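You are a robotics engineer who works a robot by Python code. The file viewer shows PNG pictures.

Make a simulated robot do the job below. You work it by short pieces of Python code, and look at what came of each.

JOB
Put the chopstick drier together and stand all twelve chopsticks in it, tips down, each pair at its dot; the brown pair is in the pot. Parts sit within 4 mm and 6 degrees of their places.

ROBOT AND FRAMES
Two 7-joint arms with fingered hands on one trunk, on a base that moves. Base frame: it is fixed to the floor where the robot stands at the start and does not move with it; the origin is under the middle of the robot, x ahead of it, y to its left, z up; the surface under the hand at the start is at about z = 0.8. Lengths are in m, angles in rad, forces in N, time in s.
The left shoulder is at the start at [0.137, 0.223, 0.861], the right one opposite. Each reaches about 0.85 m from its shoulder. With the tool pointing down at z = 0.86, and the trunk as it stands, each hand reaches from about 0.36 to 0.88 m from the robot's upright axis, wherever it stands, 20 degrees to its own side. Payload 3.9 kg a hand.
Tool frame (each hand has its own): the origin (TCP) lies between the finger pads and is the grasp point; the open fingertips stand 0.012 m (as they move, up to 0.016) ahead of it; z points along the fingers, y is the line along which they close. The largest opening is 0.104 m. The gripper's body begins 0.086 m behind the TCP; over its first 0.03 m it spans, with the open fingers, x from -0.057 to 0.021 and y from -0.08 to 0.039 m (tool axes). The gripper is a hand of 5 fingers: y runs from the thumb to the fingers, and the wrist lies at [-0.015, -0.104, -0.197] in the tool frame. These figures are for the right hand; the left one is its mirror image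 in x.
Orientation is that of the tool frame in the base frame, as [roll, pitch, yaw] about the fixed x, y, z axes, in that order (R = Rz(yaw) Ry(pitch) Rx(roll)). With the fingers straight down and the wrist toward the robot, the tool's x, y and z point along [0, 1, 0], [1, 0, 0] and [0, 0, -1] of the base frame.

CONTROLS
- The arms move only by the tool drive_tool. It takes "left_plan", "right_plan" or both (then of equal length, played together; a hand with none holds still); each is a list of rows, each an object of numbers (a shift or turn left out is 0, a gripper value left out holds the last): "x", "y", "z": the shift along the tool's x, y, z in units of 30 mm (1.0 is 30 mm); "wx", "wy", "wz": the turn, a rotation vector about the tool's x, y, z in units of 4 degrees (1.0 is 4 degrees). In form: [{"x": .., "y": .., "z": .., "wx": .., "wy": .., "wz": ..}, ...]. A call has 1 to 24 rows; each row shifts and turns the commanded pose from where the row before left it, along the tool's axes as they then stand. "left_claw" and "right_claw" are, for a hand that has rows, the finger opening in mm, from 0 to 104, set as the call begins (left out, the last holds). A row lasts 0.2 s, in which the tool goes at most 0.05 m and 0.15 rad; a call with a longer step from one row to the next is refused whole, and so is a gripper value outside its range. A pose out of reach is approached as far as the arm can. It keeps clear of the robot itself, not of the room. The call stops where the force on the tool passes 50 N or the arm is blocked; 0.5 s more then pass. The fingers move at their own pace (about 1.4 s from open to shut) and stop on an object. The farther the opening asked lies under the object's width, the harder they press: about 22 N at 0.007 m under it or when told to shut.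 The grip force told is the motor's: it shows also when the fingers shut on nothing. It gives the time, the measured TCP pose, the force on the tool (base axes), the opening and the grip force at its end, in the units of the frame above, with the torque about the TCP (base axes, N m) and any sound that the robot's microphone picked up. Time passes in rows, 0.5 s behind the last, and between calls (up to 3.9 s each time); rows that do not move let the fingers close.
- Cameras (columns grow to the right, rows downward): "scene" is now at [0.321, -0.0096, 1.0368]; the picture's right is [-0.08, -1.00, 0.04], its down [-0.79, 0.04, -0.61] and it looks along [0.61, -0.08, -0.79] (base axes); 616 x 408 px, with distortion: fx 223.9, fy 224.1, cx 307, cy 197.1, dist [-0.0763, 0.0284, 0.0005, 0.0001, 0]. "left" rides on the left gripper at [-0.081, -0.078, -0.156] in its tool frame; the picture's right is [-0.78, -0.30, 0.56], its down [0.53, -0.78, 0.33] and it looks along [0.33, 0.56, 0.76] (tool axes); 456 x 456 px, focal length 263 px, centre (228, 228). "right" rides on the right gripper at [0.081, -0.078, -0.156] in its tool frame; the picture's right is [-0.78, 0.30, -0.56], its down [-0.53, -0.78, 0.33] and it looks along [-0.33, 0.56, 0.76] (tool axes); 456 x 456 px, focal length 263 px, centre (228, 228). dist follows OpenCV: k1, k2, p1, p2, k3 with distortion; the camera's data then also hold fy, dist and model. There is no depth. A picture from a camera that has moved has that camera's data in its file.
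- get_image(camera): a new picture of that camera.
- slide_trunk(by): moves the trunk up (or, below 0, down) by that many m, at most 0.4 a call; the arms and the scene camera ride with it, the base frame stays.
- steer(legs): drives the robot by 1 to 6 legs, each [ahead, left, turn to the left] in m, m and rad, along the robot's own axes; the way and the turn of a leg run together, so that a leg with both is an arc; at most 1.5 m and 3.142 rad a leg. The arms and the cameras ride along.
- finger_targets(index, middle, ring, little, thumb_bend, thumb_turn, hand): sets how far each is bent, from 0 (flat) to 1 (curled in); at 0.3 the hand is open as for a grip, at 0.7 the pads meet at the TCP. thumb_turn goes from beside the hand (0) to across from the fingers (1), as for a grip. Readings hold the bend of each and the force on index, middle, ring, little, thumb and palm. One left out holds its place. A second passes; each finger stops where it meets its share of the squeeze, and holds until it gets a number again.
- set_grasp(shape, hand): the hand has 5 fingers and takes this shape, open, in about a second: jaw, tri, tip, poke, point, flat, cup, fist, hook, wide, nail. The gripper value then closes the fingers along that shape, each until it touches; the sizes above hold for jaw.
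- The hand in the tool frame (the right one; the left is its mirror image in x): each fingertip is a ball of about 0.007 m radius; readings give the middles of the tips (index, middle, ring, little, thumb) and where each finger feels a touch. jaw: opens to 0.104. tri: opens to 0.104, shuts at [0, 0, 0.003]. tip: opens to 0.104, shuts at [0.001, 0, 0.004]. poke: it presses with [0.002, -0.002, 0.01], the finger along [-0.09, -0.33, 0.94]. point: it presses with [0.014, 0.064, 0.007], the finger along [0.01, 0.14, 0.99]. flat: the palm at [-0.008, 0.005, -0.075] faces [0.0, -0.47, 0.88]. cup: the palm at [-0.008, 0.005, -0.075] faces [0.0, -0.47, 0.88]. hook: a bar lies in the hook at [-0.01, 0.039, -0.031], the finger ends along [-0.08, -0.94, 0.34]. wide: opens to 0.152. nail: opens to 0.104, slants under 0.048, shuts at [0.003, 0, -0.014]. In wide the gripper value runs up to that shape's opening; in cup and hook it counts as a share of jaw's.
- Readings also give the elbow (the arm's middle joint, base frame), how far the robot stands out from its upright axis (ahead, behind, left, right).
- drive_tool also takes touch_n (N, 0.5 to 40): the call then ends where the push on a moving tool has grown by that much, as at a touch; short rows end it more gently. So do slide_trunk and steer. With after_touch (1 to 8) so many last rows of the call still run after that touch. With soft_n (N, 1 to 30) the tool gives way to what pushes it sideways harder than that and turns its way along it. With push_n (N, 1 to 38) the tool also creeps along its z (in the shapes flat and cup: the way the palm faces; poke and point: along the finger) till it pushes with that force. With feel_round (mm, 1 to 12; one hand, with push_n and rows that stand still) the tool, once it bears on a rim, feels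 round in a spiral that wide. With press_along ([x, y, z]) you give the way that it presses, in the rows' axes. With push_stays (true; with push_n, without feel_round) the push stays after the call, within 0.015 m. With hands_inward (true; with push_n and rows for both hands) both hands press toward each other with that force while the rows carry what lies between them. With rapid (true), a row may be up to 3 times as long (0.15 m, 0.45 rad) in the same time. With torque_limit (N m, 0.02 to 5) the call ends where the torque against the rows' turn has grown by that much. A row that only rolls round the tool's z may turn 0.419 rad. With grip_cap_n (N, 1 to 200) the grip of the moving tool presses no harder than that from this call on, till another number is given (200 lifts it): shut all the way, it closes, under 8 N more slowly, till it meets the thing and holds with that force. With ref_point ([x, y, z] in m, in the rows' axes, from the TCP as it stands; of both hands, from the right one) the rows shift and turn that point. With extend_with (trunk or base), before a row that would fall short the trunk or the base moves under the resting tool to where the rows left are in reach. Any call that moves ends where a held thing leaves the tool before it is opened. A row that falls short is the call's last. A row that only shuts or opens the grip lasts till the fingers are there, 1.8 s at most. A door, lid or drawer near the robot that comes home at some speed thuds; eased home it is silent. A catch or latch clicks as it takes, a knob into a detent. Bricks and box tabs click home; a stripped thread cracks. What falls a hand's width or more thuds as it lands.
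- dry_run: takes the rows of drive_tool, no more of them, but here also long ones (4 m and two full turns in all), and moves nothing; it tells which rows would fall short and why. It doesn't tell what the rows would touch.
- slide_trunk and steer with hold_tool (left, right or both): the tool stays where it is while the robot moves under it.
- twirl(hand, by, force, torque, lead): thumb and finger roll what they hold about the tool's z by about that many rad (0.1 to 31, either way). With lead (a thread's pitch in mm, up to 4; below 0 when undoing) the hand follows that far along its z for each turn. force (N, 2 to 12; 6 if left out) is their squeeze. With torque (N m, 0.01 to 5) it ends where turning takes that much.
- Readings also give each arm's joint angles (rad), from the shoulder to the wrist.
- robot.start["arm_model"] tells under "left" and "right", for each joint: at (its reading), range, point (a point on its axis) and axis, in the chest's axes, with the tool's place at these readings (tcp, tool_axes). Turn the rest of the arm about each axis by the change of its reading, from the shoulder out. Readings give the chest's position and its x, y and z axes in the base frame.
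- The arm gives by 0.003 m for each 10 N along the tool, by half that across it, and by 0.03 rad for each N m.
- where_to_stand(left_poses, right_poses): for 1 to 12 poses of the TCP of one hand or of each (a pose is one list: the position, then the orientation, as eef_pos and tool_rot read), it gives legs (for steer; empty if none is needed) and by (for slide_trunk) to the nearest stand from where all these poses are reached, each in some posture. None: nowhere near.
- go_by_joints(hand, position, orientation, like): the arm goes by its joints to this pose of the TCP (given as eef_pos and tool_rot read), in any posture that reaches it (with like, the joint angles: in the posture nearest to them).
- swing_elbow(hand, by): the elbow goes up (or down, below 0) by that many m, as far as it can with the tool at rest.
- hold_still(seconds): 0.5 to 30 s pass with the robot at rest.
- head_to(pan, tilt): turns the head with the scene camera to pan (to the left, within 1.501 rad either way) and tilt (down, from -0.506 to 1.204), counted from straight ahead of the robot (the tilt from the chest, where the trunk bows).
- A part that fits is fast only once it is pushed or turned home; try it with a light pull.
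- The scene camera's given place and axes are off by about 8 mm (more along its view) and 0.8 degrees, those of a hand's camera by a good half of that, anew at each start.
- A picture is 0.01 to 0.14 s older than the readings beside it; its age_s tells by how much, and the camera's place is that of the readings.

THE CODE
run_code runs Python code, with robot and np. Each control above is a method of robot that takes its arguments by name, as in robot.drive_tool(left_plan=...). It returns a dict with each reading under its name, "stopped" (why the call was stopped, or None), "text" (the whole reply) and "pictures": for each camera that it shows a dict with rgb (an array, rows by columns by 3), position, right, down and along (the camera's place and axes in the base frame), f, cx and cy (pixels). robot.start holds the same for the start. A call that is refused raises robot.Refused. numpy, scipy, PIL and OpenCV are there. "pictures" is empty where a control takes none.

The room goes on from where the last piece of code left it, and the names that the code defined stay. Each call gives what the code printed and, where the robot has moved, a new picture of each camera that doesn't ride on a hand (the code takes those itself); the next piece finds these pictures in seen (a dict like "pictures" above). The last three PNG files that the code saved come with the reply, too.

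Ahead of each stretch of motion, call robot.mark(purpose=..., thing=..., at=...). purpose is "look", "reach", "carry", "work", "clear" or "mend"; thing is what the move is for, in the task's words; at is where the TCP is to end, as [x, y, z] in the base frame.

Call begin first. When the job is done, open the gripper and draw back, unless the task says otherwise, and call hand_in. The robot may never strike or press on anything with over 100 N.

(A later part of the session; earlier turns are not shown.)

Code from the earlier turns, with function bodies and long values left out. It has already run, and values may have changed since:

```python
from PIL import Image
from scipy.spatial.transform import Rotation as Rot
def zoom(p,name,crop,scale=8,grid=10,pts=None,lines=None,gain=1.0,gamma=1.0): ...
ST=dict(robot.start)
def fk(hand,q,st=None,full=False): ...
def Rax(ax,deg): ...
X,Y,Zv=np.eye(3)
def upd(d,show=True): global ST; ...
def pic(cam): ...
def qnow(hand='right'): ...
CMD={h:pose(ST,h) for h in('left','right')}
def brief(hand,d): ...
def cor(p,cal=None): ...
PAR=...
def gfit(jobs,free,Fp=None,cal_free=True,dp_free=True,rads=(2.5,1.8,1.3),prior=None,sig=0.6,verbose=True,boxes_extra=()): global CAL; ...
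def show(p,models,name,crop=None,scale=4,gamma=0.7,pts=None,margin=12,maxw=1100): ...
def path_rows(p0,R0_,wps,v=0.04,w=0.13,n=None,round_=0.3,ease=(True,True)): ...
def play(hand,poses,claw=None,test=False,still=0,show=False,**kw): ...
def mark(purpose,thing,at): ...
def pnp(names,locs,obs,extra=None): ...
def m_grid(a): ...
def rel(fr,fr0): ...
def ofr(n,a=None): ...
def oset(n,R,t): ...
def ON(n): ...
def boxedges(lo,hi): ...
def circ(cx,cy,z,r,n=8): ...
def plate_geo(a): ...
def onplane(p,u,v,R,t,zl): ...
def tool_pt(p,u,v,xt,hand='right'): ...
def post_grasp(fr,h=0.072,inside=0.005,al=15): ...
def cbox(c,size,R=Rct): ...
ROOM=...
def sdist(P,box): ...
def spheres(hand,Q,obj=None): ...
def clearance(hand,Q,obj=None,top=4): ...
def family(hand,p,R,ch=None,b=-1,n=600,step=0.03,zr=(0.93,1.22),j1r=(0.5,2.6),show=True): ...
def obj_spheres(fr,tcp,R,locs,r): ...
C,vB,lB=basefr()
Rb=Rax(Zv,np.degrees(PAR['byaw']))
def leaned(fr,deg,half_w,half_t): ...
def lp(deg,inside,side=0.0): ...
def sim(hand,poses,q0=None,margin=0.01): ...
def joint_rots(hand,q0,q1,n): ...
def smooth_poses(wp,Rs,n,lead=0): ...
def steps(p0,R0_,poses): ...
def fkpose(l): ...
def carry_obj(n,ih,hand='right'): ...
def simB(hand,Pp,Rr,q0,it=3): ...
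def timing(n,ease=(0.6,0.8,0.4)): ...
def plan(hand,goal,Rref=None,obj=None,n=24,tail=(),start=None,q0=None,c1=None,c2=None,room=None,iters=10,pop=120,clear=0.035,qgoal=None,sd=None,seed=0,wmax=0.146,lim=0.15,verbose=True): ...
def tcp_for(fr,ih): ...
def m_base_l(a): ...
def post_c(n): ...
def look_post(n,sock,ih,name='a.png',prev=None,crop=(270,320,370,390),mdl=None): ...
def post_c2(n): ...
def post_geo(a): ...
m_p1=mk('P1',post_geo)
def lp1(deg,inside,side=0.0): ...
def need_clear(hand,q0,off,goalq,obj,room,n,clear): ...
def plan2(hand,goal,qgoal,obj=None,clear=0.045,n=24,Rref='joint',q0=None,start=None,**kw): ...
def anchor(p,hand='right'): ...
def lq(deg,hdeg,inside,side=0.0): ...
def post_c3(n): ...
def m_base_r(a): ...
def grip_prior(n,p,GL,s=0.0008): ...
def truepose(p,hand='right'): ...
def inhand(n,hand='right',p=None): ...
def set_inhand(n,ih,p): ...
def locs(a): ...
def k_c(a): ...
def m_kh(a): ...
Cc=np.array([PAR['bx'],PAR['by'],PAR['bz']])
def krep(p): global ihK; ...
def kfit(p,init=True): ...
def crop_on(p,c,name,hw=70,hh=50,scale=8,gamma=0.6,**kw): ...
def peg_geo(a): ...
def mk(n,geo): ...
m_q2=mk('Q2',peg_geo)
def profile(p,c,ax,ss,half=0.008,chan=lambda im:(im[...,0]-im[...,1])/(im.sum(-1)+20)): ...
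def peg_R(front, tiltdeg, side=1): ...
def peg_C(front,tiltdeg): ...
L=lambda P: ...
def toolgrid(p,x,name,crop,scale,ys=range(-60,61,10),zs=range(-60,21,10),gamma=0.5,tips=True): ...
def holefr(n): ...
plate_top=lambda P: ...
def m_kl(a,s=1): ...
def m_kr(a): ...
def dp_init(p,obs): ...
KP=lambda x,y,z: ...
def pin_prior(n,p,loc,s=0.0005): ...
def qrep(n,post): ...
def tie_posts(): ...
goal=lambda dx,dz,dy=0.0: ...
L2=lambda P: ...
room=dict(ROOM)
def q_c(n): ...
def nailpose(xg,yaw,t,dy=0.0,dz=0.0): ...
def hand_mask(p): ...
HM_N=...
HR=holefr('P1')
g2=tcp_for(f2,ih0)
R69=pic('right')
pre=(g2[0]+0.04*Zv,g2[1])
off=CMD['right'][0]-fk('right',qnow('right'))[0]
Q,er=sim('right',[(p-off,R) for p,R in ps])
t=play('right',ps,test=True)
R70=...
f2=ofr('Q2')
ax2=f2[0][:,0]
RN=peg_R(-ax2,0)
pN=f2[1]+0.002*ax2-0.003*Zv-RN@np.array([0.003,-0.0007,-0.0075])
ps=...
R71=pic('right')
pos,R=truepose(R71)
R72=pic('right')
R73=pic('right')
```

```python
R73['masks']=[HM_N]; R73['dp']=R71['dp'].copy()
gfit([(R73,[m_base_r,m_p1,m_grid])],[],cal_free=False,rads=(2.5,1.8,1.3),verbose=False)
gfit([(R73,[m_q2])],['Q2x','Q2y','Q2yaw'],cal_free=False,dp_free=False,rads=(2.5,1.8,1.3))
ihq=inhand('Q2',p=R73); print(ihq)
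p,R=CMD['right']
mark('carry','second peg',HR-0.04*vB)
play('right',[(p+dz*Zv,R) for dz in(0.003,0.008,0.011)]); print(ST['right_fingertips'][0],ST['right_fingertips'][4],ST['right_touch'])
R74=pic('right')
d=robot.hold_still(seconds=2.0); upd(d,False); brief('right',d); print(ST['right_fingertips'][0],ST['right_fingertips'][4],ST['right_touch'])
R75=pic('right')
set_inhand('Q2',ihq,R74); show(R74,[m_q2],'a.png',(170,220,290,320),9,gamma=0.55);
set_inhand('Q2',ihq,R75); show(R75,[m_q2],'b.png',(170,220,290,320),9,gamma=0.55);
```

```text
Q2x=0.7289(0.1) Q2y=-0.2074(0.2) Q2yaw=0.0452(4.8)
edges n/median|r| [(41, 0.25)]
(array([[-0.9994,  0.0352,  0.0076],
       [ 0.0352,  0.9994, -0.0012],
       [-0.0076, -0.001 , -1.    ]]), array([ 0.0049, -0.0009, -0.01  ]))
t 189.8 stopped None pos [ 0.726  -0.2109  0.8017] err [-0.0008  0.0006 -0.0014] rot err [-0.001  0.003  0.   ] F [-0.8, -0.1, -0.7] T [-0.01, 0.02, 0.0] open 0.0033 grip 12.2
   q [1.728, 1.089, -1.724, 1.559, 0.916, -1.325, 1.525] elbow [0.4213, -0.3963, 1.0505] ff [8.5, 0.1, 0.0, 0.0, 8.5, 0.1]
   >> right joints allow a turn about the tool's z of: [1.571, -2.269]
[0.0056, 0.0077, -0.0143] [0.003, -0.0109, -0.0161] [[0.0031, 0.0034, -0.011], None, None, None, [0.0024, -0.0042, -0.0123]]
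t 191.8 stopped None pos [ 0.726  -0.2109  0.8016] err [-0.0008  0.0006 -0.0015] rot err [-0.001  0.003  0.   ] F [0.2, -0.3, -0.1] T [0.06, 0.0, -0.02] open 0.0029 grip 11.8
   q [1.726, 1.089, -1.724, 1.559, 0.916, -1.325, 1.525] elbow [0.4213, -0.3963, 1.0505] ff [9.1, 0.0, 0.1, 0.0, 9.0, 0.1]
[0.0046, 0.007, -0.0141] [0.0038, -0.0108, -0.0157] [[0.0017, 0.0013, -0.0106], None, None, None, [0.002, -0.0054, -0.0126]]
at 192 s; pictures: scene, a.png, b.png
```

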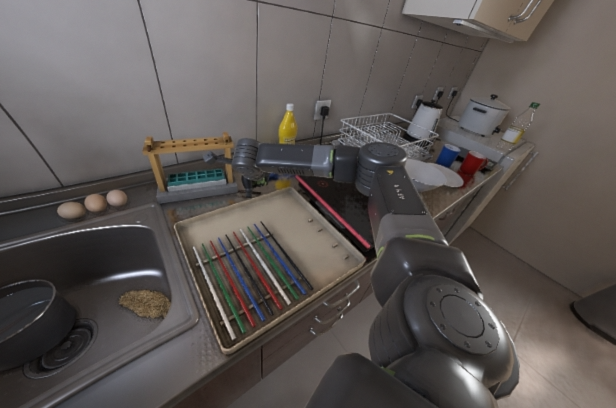

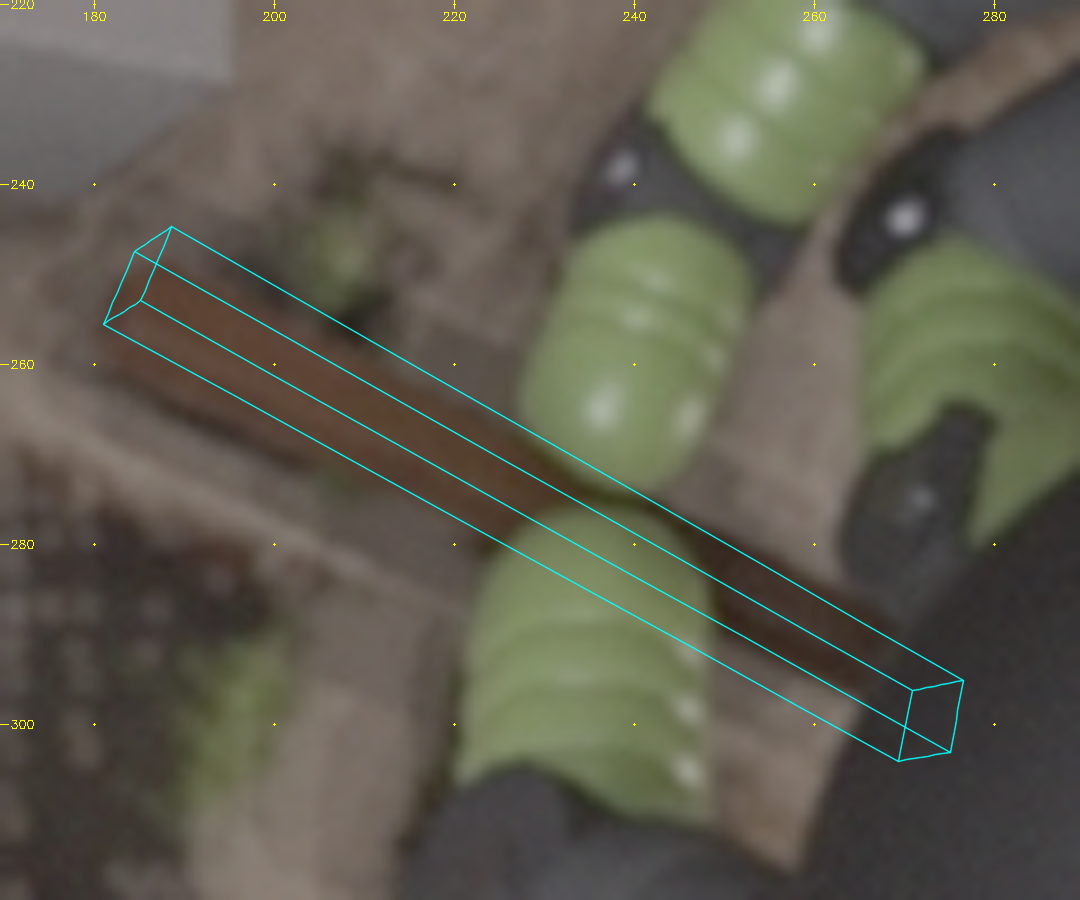

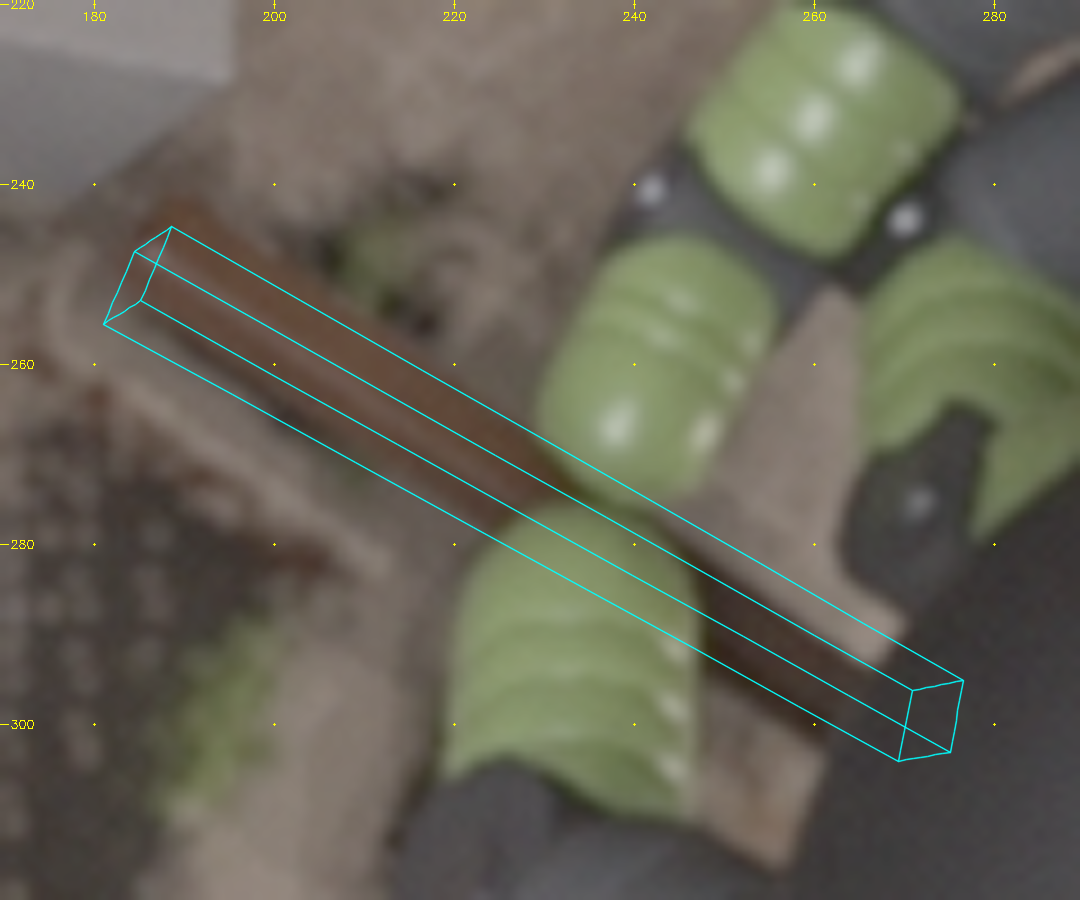

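```python
R76=pic('right'); R77=pic('right')
ims=[zoom(cor(p_),None,(170,225,290,315),5,grid=10,gamma=0.55) for p_ in(R74,R75,R76,R77)]
Image.fromarray(np.vstack([np.hstack(ims[:2]),np.hstack(ims[2:])])).save('a.png')
print([p_.get('age_s') for p_ in(R74,R75,R76,R77)], R76.keys())
```

```text
[0.039, 0.038, 0.038, 0.038] dict_keys(['position', 'right', 'down', 'along', 'f', 'cx', 'cy', 'age_s', 'rgb', 'cam', 'st'])
at 192 s; pictures: a.png
```

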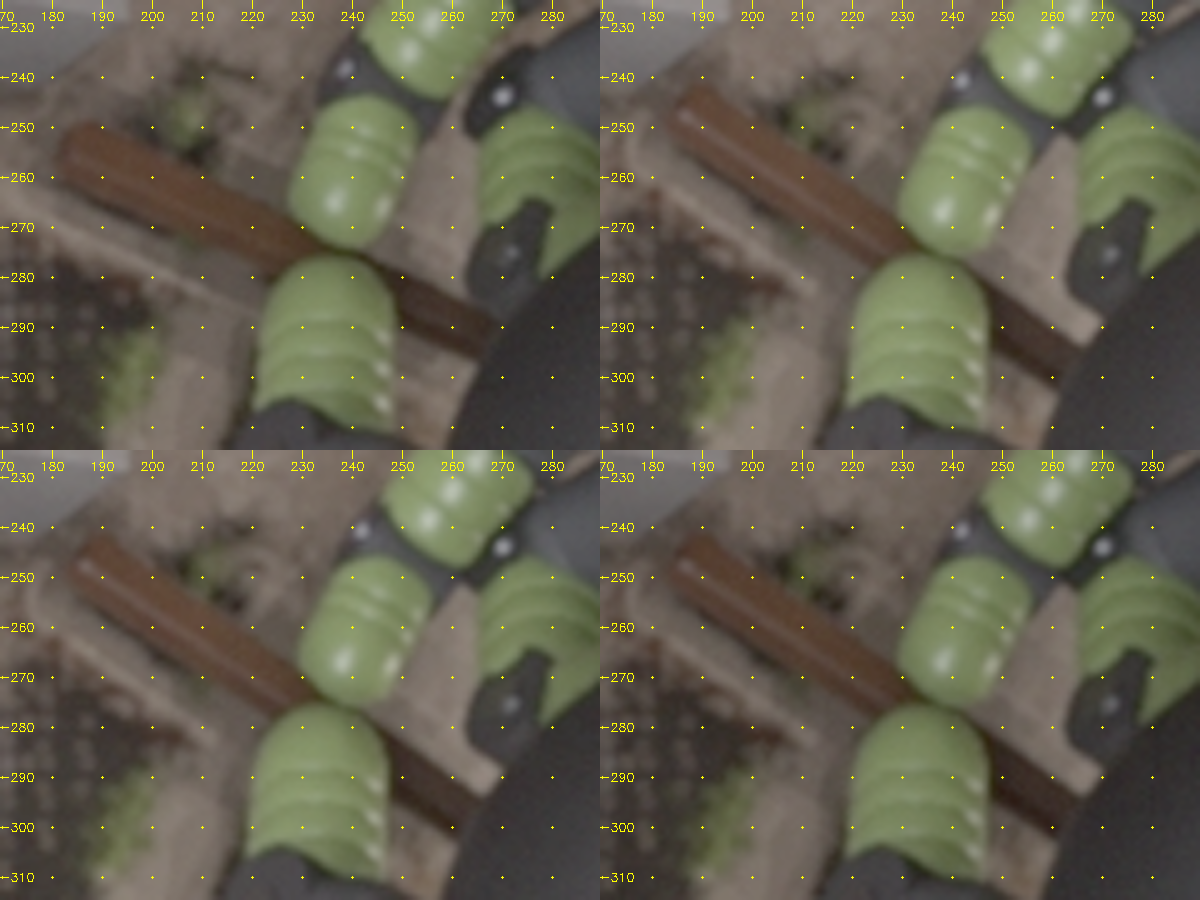

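```python
R75['masks']=[HM_N]; R75['dp']=R73['dp'].copy()
gfit([(R75,[m_base_r,m_p1,m_grid])],[],cal_free=False,rads=(2.5,1.8,1.3),verbose=False); anchor(R75)
ihq=(ihq[0],np.array([0.004,-0.0012,-0.0092]))
K0=Cc-PAR['bW']/2*vB-PAR['bL']/2*lB; E=K0+0.013*vB
az=np.radians(70); phi=np.radians(25); hdir=np.array([np.cos(az),np.sin(az),0]); fd=np.cos(phi)*hdir+np.sin(phi)*Zv; nz=-np.sin(phi)*hdir+np.cos(phi)*Zv
Rlean=np.array([-fd,np.cross(nz,-fd),nz]).T; clean=E-(0.0372-0.007)*fd+0.003*nz
print('rear bottom',clean-0.0372*fd-0.003*nz,'front',clean+0.0372*fd)
gl=tcp_for((Rlean,clean),ihq)
p0,R0=CMD['right']; Rm=R0@Rot.from_rotvec(0.5*Rot.from_matrix(R0.T@gl[1]).as_rotvec()).as_matrix()
c0=p0+R0@ihq[1]; cm=np.array([c0[0]+0.004,c0[1]-0.004,0.831])
ps=path_rows(p0,R0,[(cm-Rm@ihq[1],Rm),(gl[0]+0.009*Zv,gl[1])],n=7,ease=(True,False))+[(gl[0]+dz*Zv,gl[1]) for dz in(0.005,0.002,0,-0.002)]
for p,R in ps:
    c=p+R@ihq[1]; f=R@(-ihq[0][:,0]); print((Rb.T@(c+0.037*f-K0)*1e3).round(0),((c-0.037*f)[2]).round(4))
off=p0-fk('right',qnow('right'))[0]
Q,er=sim('right',[(p-off,R) for p,R in ps]); print(Q[-1],er.max(),clearance('right',Q,top=8))
t=play('right',ps,test=True)
```

```text
rear bottom [ 0.7437 -0.2314  0.7991] front [ 0.7664 -0.1692  0.8332]
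[ -7.  -3. -13.] 0.8124
[-6. -3. -6.] 0.8155
[-6. -5.  3.] 0.8195
[-4. -6. 12.] 0.8226
[ 2. -2. 13.] 0.8187
[ 8.  1. 14.] 0.8148
[14.  5. 15.] 0.8109
[14.  5. 11.] 0.8069
[14.  5.  8.] 0.8039
[14.  5.  6.] 0.8019
[14.  5.  4.] 0.7999
[ 1.6284  1.248  -1.6607  1.554   0.9841 -0.8024  1.5416] 3.1409362377833707e-15 [(-0.034, 'counter', 'hand0', 0), (-0.009, 'counter2', 'hand0', 0), (0.011, 'brush', 'hand3', 10), (0.011, 'drier', 'hand0', 6), (0.026, 'postR', 'hand0', 6), (0.046, 'sponge', 'hand4', 10), (0.051, 'plate', 'hand6', 0), (0.073, 'cooker', 'hand4', 10)]
11 rows: every row is in reach
at 192 s; pictures: scene
```

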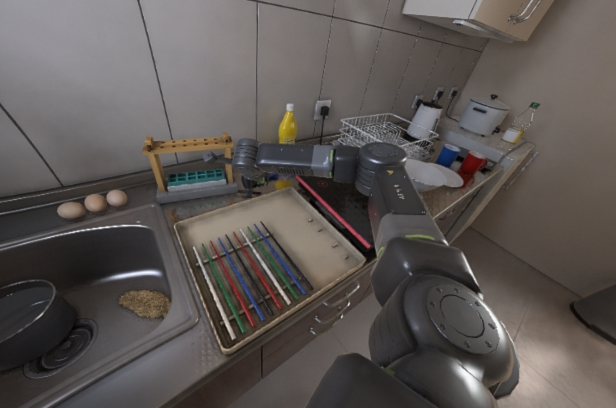

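```python
mark('mend','second peg',gl[0])
d=play('right',ps,touch_n=2.0,grip_cap_n=9); print(ST['right_fingertips'][0],ST['right_fingertips'][4],ST['right_touch'])
R78=pic('right'); S78=pic('scene'); R78['masks']=[HM_N]; R78['dp']=R75['dp'].copy()
gfit([(R78,[m_base_r,m_p1,m_grid])],[],cal_free=False,rads=(3,1.8,1.3))
set_inhand('Q2',ihq,R78); f=ofr('Q2'); print('rear',f[1]+0.037*f[0][:,0],'front',Rb.T@(f[1]-0.037*f[0][:,0]-K0))
show(R78,[m_q2,m_base_r],'a.png',(160,210,300,325),8,gamma=0.55);
zoom(cor(R78),'b.png',(160,210,300,325),8,grid=0,gamma=0.55);
show(S78,[m_q2],'c.png',(220,165,275,210),18);
```

```text
t 194.9 stopped None pos [ 0.7556 -0.2007  0.8075] err [-0.0003  0.0002  0.002 ] rot err [ 0.003 -0.002  0.003] F [-0.6, -0.3, 1.5] T [0.02, 0.0, -0.01] open 0.0034 grip 8.8
   q [1.609, 1.25, -1.635, 1.555, 0.977, -0.801, 1.539] elbow [0.3864, -0.4347, 1.0414] ff [7.1, 0.0, 0.0, 0.0, 7.5, 0.1]
   >> right joints allow a turn about the tool's z of: [1.92, -0.524]
[0.0046, 0.007, -0.0141] [0.0027, -0.0096, -0.0153] [[0.0026, 0.003, -0.0122], None, None, None, [0.0033, -0.0058, -0.0152]]

edges n/median|r| [(368, 0.26)]
dp [[0.5, 1.0, -1.4, -1.9, 2.3, 0.3]]
rear [ 0.7432 -0.2316  0.8012] front [0.0138 0.0055 0.005 ]
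at 195 s; pictures: scene, a.png, b.png, c.png
```

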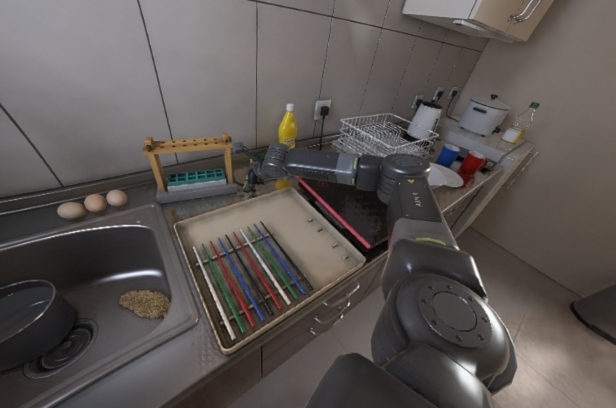

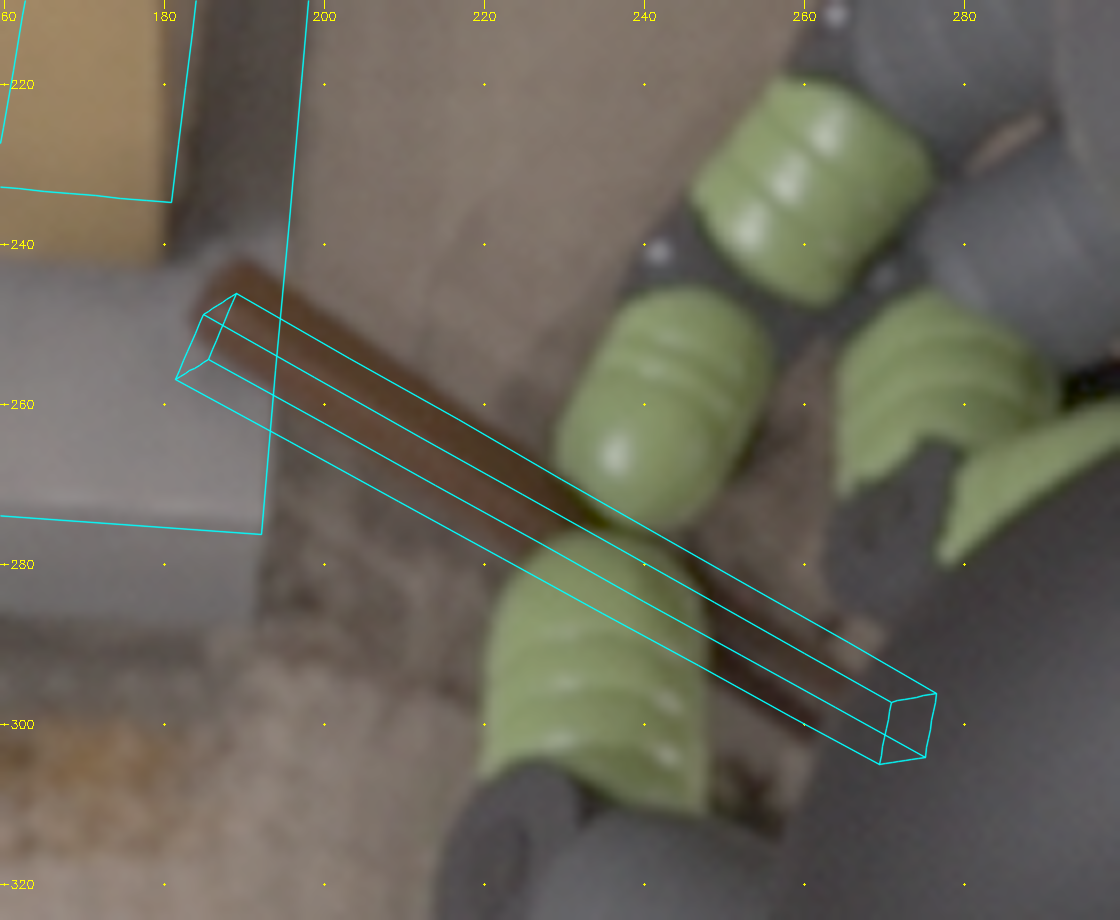

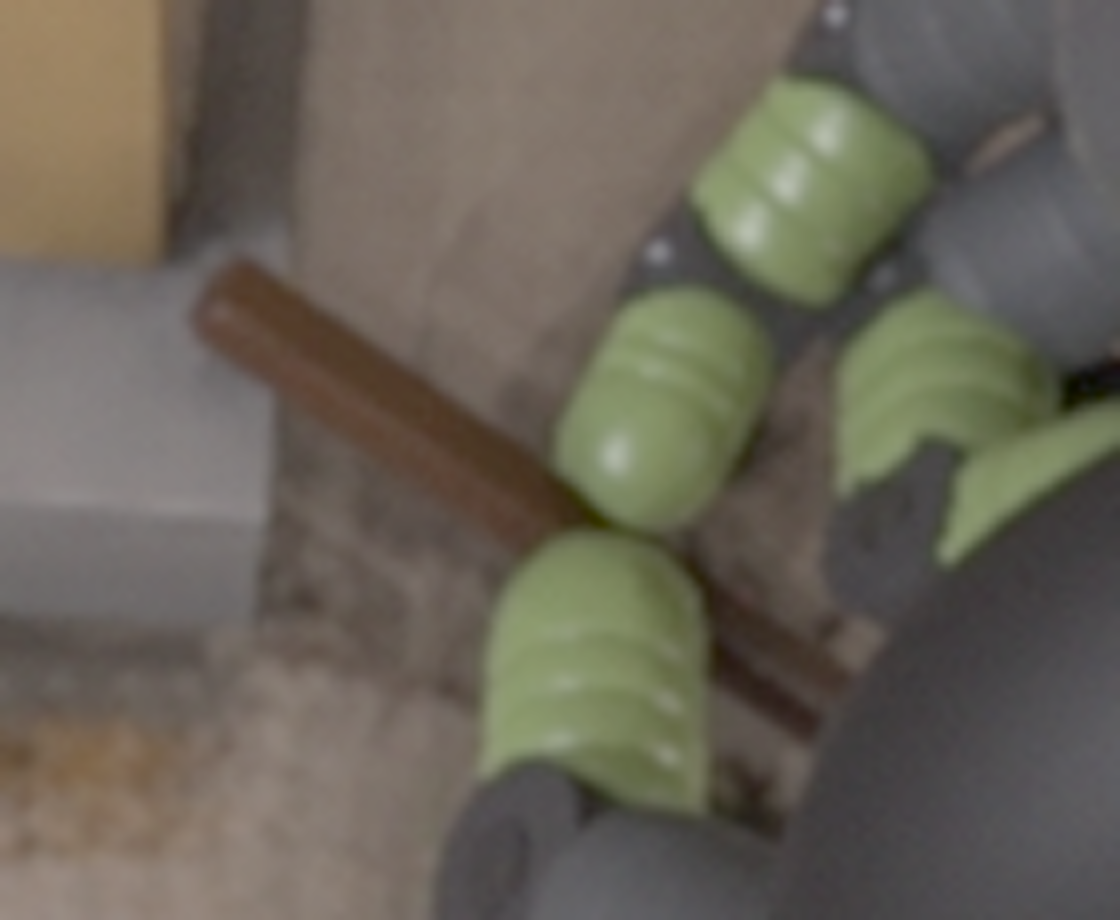

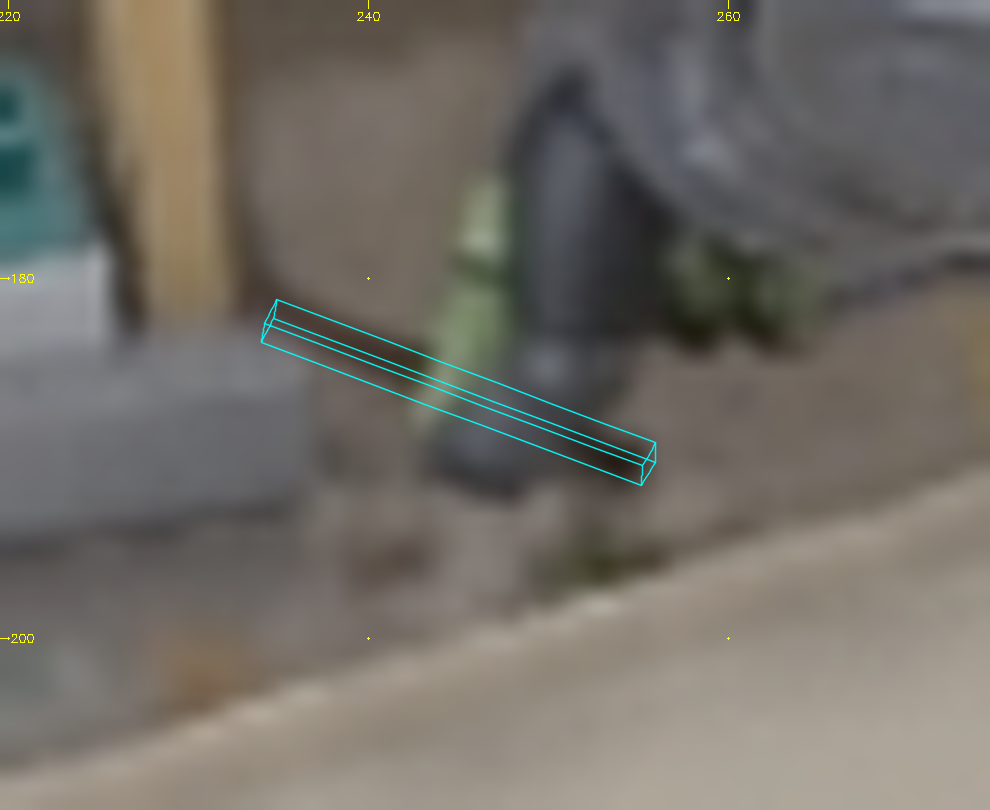

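```python
p,R=CMD['right']
play('right',[],claw=11,still=1); print(ST['right_fingertips'][0],ST['right_fingertips'][4])
R79=pic('right'); S79=pic('scene'); R79['masks']=[HM_N]; R79['dp']=R78['dp'].copy()
gfit([(R79,[m_base_r,m_p1,m_grid])],[],cal_free=False,rads=(3,1.8,1.3))
show(R79,[m_q2],'a.png',(160,210,300,325),8,gamma=0.55);
zoom(cor(R79),'b.png',(160,210,300,325),8,grid=10,gamma=0.55);
show(S79,[m_q2],'c.png',(220,165,275,210),18);
```

```text
t 196.2 stopped None pos [ 0.7552 -0.1993  0.8057] err [-0.0007  0.0016  0.0002] rot err [ 0.003 -0.002  0.005] F [-0.3, -0.3, 0.0] T [0.01, 0.05, -0.04] open 0.0121 grip 0.1
   q [1.607, 1.25, -1.635, 1.555, 0.977, -0.801, 1.539] elbow [0.3864, -0.4347, 1.0414] ff [0.0, 0.1, 0.0, 0.0, 0.0, 0.0]
   >> right joints allow a turn about the tool's z of: [1.92, -0.524]
[0.0031, 0.0127, -0.014] [0.0029, -0.0137, -0.0155]

edges n/median|r| [(358, 0.25)]
dp [[-0.8, 0.8, -0.4, -0.6, 0.8, -0.2]]
at 196 s; pictures: scene, a.png, b.png, c.png
```

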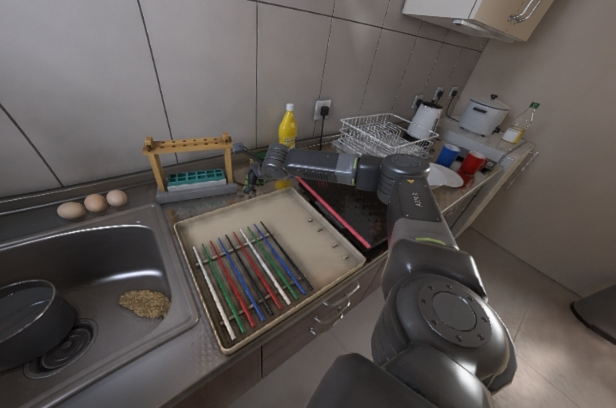

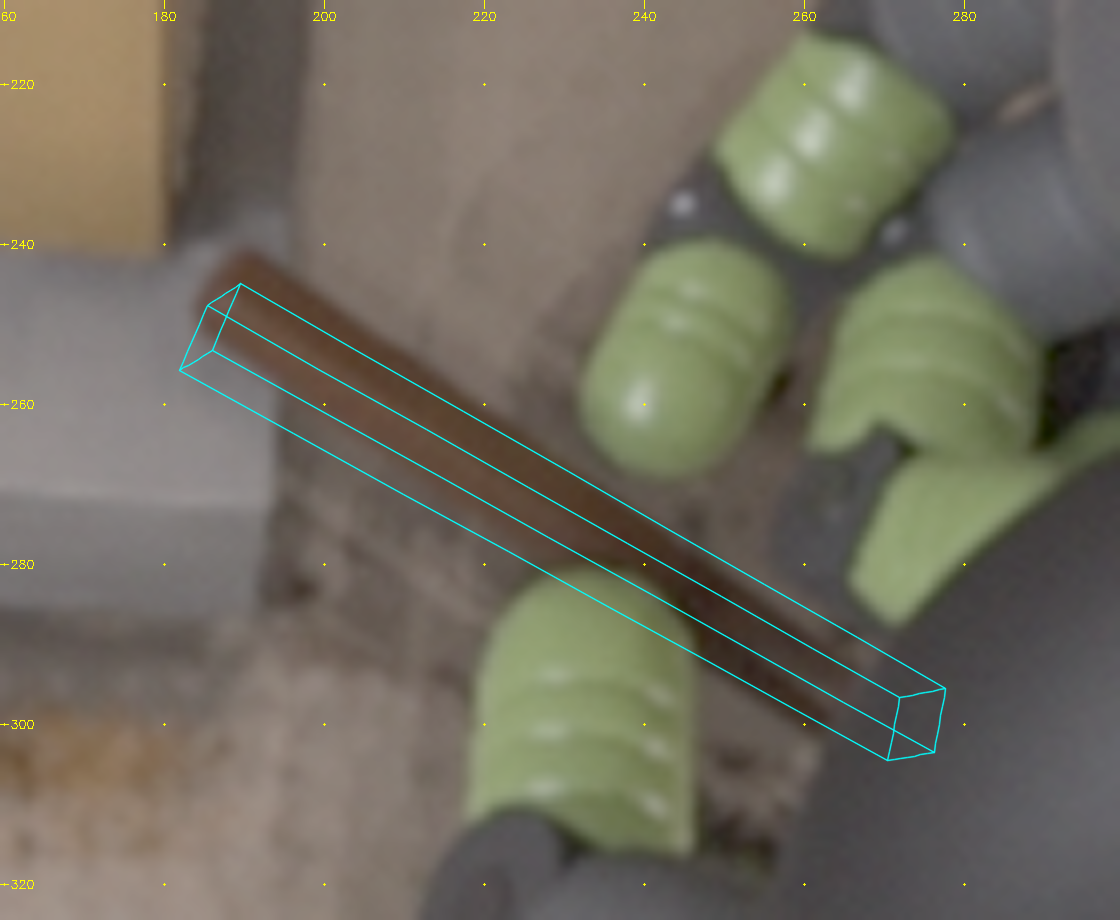

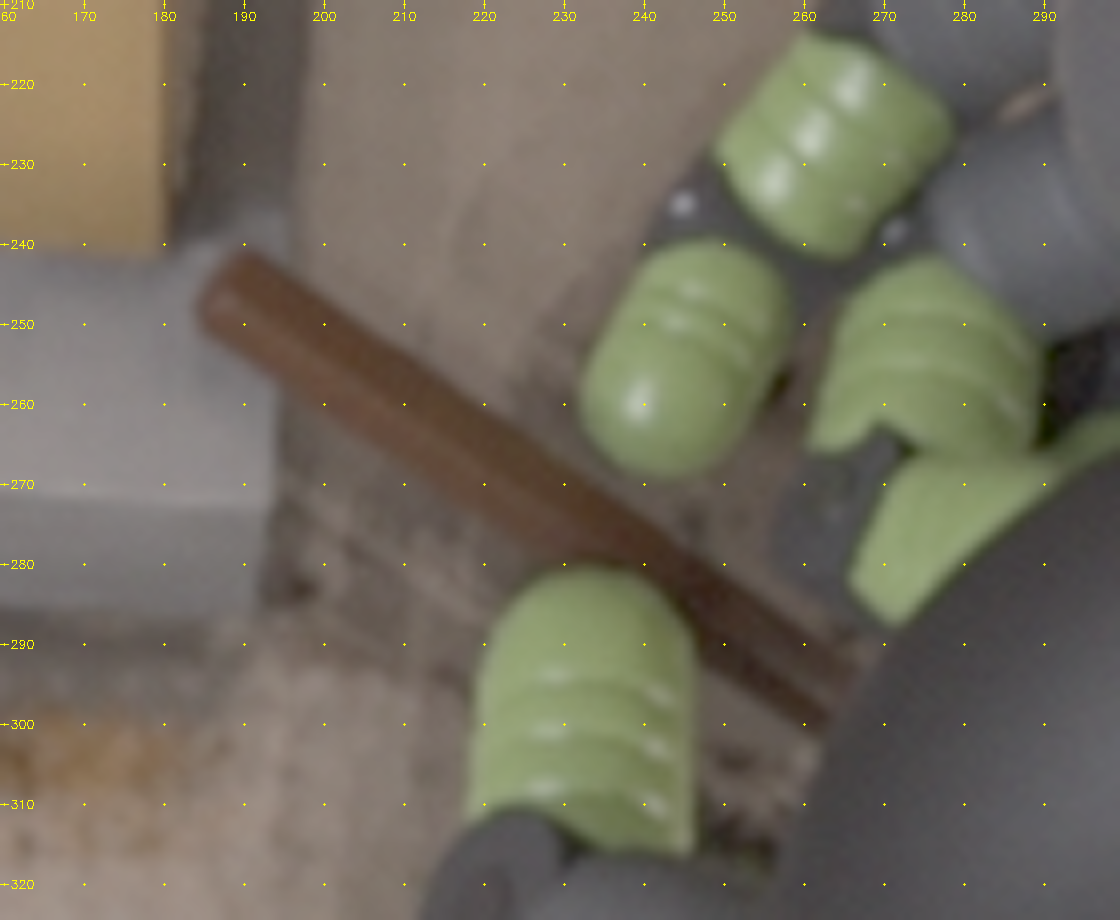

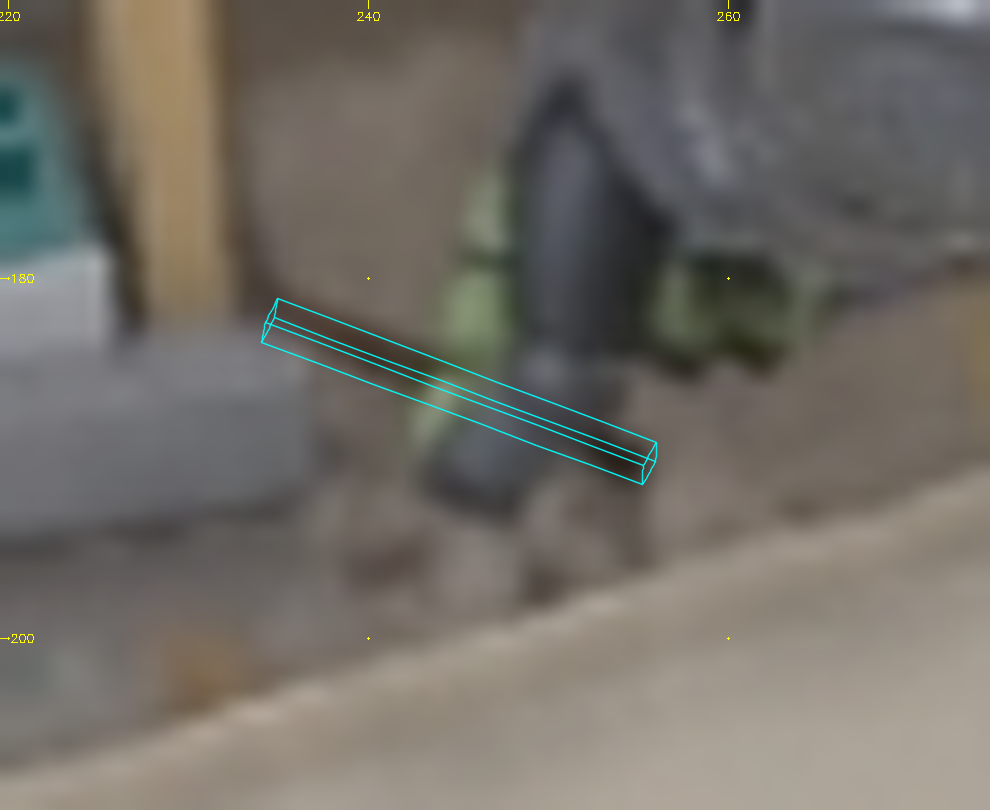

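```python
HM_N2=[(231,262),(238,238),(258,212),(290,180),(456,150),(456,456),(350,456),(205,345),(217,305),(219,286),(232,279),(243,282),(248,292),(248,312),(259,312),(263,297),(268,289),(257,283),(255,268),(246,271),(236,269)]
R79['masks']=[HM_N2]
def sup(a,P=None):
    R_,t_=ofr('Q2',a); rear=t_+0.0372*R_[:,0]-0.003*R_[:,2]
    s=(-0.1162-(t_-0.003*R_[:,2]-Cc)@lB)/(R_[:,0]@lB); e=t_-0.003*R_[:,2]+s*R_[:,0]
    return [(rear[2]-0.7995)/0.0007,(e[2]-0.828)/0.0007]
oset('Q2',Rax(Zv,-5)@ofr('Q2')[0]@Rax(X,-8),ofr('Q2')[1]+0.001*vB)
gfit([(R79,[m_q2])],ON('Q2'),cal_free=False,dp_free=False,rads=(3,2,1.3),prior=sup)
f=ofr('Q2'); ihn=inhand('Q2',p=R79); print(ihn,sup(PAR))
show(R79,[m_q2],'a.png',(160,210,300,325),8,gamma=0.55);
anchor(R79); p0,R0=CMD['right']
xt=-f[0][:,0]; zt=R0[:,2]-xt*(R0[:,2]@xt); zt/=np.linalg.norm(zt); Rn=np.array([xt,np.cross(zt,xt),zt]).T
pn=f[1]+0.005*f[0][:,0]-Rn@np.array([0.003,-0.0005,-0.0143])
print('move (tool)',R0.T@(pn-p0),np.degrees(Rot.from_matrix(R0.T@Rn).as_rotvec()))
```

```text
Q2x=0.7546(0.3) Q2y=-0.1992(0.2) Q2z=0.8179(0.5) Q2yaw=0.0703(21.6) Q2roll=0.0826(20.8) Q2pitch=0.1513(29.4)
edges n/median|r| [(52, 0.29)]
(array([[-0.9982, -0.0577, -0.0147],
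       [-0.0595,  0.9579,  0.2809],
       [-0.0022,  0.2813, -0.9596]]), array([ 0.0057, -0.0015, -0.0115])) [np.float64(-0.04012247300717269), np.float64(-0.36786595946985173)]
move (tool) [-0.0023 -0.0015  0.0028] [ 0.0037 -0.1249  3.4128]
at 196 s; pictures: a.png
```

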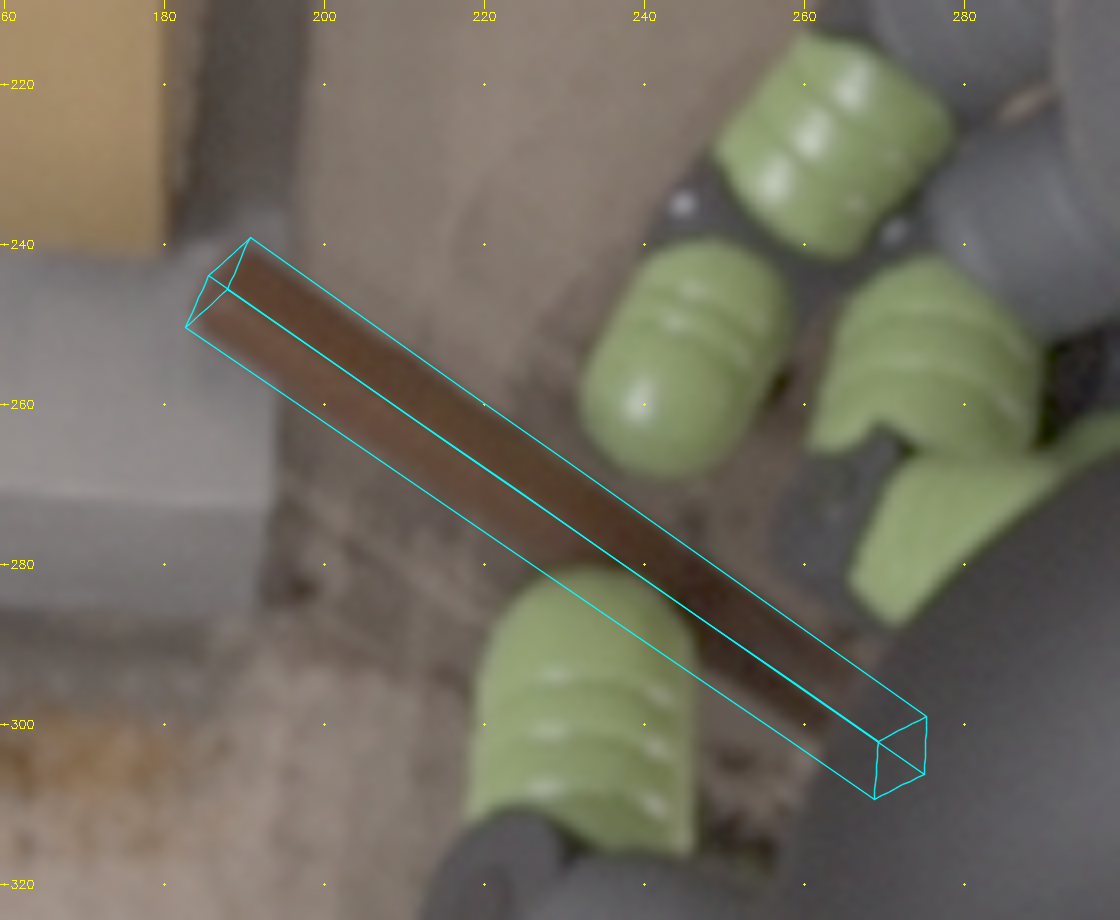

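```python
import inspect
print(ROOM)
print(room)
R80=pic('right')
show(R80,[m_q2],'a.png',crop_on(R80,ofr('Q2')[1],90) if False else (0,0,456,456),2)
```

```text
{'counter': (array([[ 0.9898, -0.1426,  0.    ],
       [ 0.1426,  0.9898,  0.    ],
       [ 0.    ,  0.    ,  1.    ]]), array([0.6211, 0.0472, 0.41  ]), array([0.33 , 1.5  , 0.415])), 'wall': (array([[ 0.9898, -0.1426,  0.    ],
       [ 0.1426,  0.9898,  0.    ],
       [ 0.    ,  0.    ,  1.    ]]), array([1.024 , 0.0143, 1.    ]), array([0.1, 1.5, 1. ])), 'cooker': (array([[ 0.9898, -0.1426,  0.    ],
       [ 0.1426,  0.9898,  0.    ],
       [ 0.    ,  0.    ,  1.    ]]), array([ 0.565, -0.55 ,  0.825]), array([0.18 , 0.165, 0.03 ])), 'bottle': (array([[ 0.9898, -0.1426,  0.    ],
       [ 0.1426,  0.9898,  0.    ],
       [ 0.    ,  0.    ,  1.    ]]), array([ 0.925, -0.42 ,  0.91 ]), array([0.035, 0.045, 0.12 ])), 'rack': (array([[ 0.9898, -0.1426,  0.    ],
       [ 0.1426,  0.9898,  0.    ],
       [ 0.    ,  0.    ,  1.    ]]), array([ 0.83, -0.95,  0.88]), array([0.225, 0.2  , 0.085])), 'bowl': (array([[ 0.9898, -0.1426,  0.    ],
       [ 0.1426,  0.9898,  0.    ],
       [ 0.    ,  0.    ,  1.    ]]), array([ 0.55, -0.98,  0.84]), array([0.13, 0.13, 0.05])), 'spout': (array([[ 0.9898, -0.1426,  0.    ],
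       [ 0.1426,  0.9898,  0.    ],
       [ 0.    ,  0.    ,  1.    ]]), array([0.6 , 0.36, 1.07]), array([0.025, 0.025, 0.09 ])), 'arc': (array([[ 0.9898, -0.1426,  0.    ],
       [ 0.1426,  0.9898,  0.    ],
       [ 0.    ,  0.    ,  1.    ]]), array([0.63, 0.45, 1.16]), array([0.045, 0.11 , 0.035])), 'drier': (array([[ 0.9968,  0.0796,  0.    ],
       [-0.0796,  0.9968,  0.    ],
       [ 0.    ,  0.    ,  1.    ]]), array([ 0.8087, -0.0614,  0.8277]), array([0.0485, 0.1165, 0.028 ])), 'postL': (array([[ 0.9968,  0.0805,  0.    ],
       [-0.0805,  0.9968,  0.    ],
       [ 0.    ,  0.    ,  1.    ]]), array([0.8172, 0.0379, 0.9055]), array([0.0275, 0.0075, 0.0785])), 'postR': (array([[ 0.9968,  0.0805,  0.    ],
       [-0.0805,  0.9968,  0.    ],
       [ 0.    ,  0.    ,  1.    ]]), array([ 0.8012, -0.1598,  0.9055]), array([0.0275, 0.0075, 0.0785])), 'plate': (array([[ 0.9968,  0.0805,  0.    ],
       [-0.0805,  0.9968,  0.    ],
       [ 0.    ,  0.    ,  1.    ]]), array([ 0.8092, -0.061 ,  0.9592]), array([0.028 , 0.116 , 0.0065])), 'rimR': (array([[ 0.9898, -0.1426,  0.    ],
       [ 0.1426,  0.9898,  0.    ],
       [ 0.    ,  0.    ,  1.    ]]), array([ 0.4871, -0.3729,  0.8087]), array([0.2  , 0.002, 0.015])), 'pegL': (array([[ 0.9968,  0.0805,  0.    ],
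       [-0.0805,  0.9968,  0.    ],
       [ 0.    ,  0.    ,  1.    ]]), array([0.8166, 0.0376, 0.9694]), array([0.037, 0.003, 0.003])), 'brush': (array([[ 0.1295,  0.9916,  0.    ],
       [-0.9916,  0.1295,  0.    ],
       [ 0.    ,  0.    ,  1.    ]]), array([ 0.8218, -0.3815,  0.8135]), array([0.125, 0.018, 0.016])), 'sponge': (array([[ 0.9898, -0.1426,  0.    ],
       [ 0.1426,  0.9898,  0.    ],
       [ 0.    ,  0.    ,  1.    ]]), array([ 0.87 , -0.31 ,  0.815]), array([0.035 , 0.05  , 0.0175])), 'counter2': (array([[ 0.9898, -0.1426,  0.    ],
       [ 0.1426,  0.9898,  0.    ],
       [ 0.    ,  0.    ,  1.    ]]), array([ 0.8, -0.3,  0.7]), array([0.125, 0.3  , 0.1  ]))}
{'counter': (array([[ 0.9898, -0.1426,  0.    ],
       [ 0.1426,  0.9898,  0.    ],
       [ 0.    ,  0.    ,  1.    ]]), array([0.5 , 0.03, 0.41]), array([0.21 , 1.5  , 0.415])), 'wall': (array([[ 0.9898, -0.1426,  0.    ],
       [ 0.1426,  0.9898,  0.    ],
       [ 0.    ,  0.    ,  1.    ]]), array([1.024 , 0.0143, 1.    ]), array([0.1, 1.5, 1. ])), 'cooker': (array([[ 0.9898, -0.1426,  0.    ],
       [ 0.1426,  0.9898,  0.    ],
       [ 0.    ,  0.    ,  1.    ]]), array([ 0.565, -0.55 ,  0.825]), array([0.18 , 0.165, 0.03 ])), 'bottle': (array([[ 0.9898, -0.1426,  0.    ],
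       [ 0.1426,  0.9898,  0.    ],
       [ 0.    ,  0.    ,  1.    ]]), array([ 0.925, -0.42 ,  0.91 ]), array([0.035, 0.045, 0.12 ])), 'rack': (array([[ 0.9898, -0.1426,  0.    ],
       [ 0.1426,  0.9898,  0.    ],
       [ 0.    ,  0.    ,  1.    ]]), array([ 0.83, -0.95,  0.88]), array([0.225, 0.2  , 0.085])), 'bowl': (array([[ 0.9898, -0.1426,  0.    ],
       [ 0.1426,  0.9898,  0.    ],
       [ 0.    ,  0.    ,  1.    ]]), array([ 0.55, -0.98,  0.84]), array([0.13, 0.13, 0.05])), 'spout': (array([[ 0.9898, -0.1426,  0.    ],
       [ 0.1426,  0.9898,  0.    ],
       [ 0.    ,  0.    ,  1.    ]]), array([0.6 , 0.36, 1.07]), array([0.025, 0.025, 0.09 ])), 'arc': (array([[ 0.9898, -0.1426,  0.    ],
       [ 0.1426,  0.9898,  0.    ],
       [ 0.    ,  0.    ,  1.    ]]), array([0.63, 0.45, 1.16]), array([0.045, 0.11 , 0.035])), 'drier': (array([[ 0.9968,  0.0796,  0.    ],
       [-0.0796,  0.9968,  0.    ],
       [ 0.    ,  0.    ,  1.    ]]), array([ 0.8087, -0.0614,  0.8277]), array([0.0485, 0.1165, 0.028 ])), 'postL': (array([[ 0.9968,  0.0805,  0.    ],
       [-0.0805,  0.9968,  0.    ],
       [ 0.    ,  0.    ,  1.    ]]), array([0.8172, 0.0379, 0.9055]), array([0.0275, 0.0075, 0.0785])), 'postR': (array([[ 0.9968,  0.0805,  0.    ],
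       [-0.0805,  0.9968,  0.    ],
       [ 0.    ,  0.    ,  1.    ]]), array([ 0.8012, -0.1598,  0.9055]), array([0.0275, 0.0075, 0.0785])), 'plate': (array([[ 0.9968,  0.0805,  0.    ],
       [-0.0805,  0.9968,  0.    ],
       [ 0.    ,  0.    ,  1.    ]]), array([ 0.8092, -0.061 ,  0.9592]), array([0.028 , 0.116 , 0.0065])), 'rimR': (array([[ 0.9898, -0.1426,  0.    ],
       [ 0.1426,  0.9898,  0.    ],
       [ 0.    ,  0.    ,  1.    ]]), array([ 0.4871, -0.3729,  0.8087]), array([0.2  , 0.002, 0.015])), 'pegL': (array([[ 0.9968,  0.0805,  0.    ],
       [-0.0805,  0.9968,  0.    ],
       [ 0.    ,  0.    ,  1.    ]]), array([0.8166, 0.0376, 0.9694]), array([0.037, 0.003, 0.003])), 'brush': (array([[ 0.1295,  0.9916,  0.    ],
       [-0.9916,  0.1295,  0.    ],
       [ 0.    ,  0.    ,  1.    ]]), array([ 0.8218, -0.3815,  0.8135]), array([0.125, 0.018, 0.016])), 'sponge': (array([[ 0.9898, -0.1426,  0.    ],
       [ 0.1426,  0.9898,  0.    ],
       [ 0.    ,  0.    ,  1.    ]]), array([ 0.87 , -0.31 ,  0.815]), array([0.035 , 0.05  , 0.0175])), 'counter2': (array([[ 0.9898, -0.1426,  0.    ],
       [ 0.1426,  0.9898,  0.    ],
       [ 0.    ,  0.    ,  1.    ]]), array([ 0.8, -0.3,  0.7]), array([0.125, 0.3  , 0.1  ]))}
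at 196 s; pictures: a.png
```

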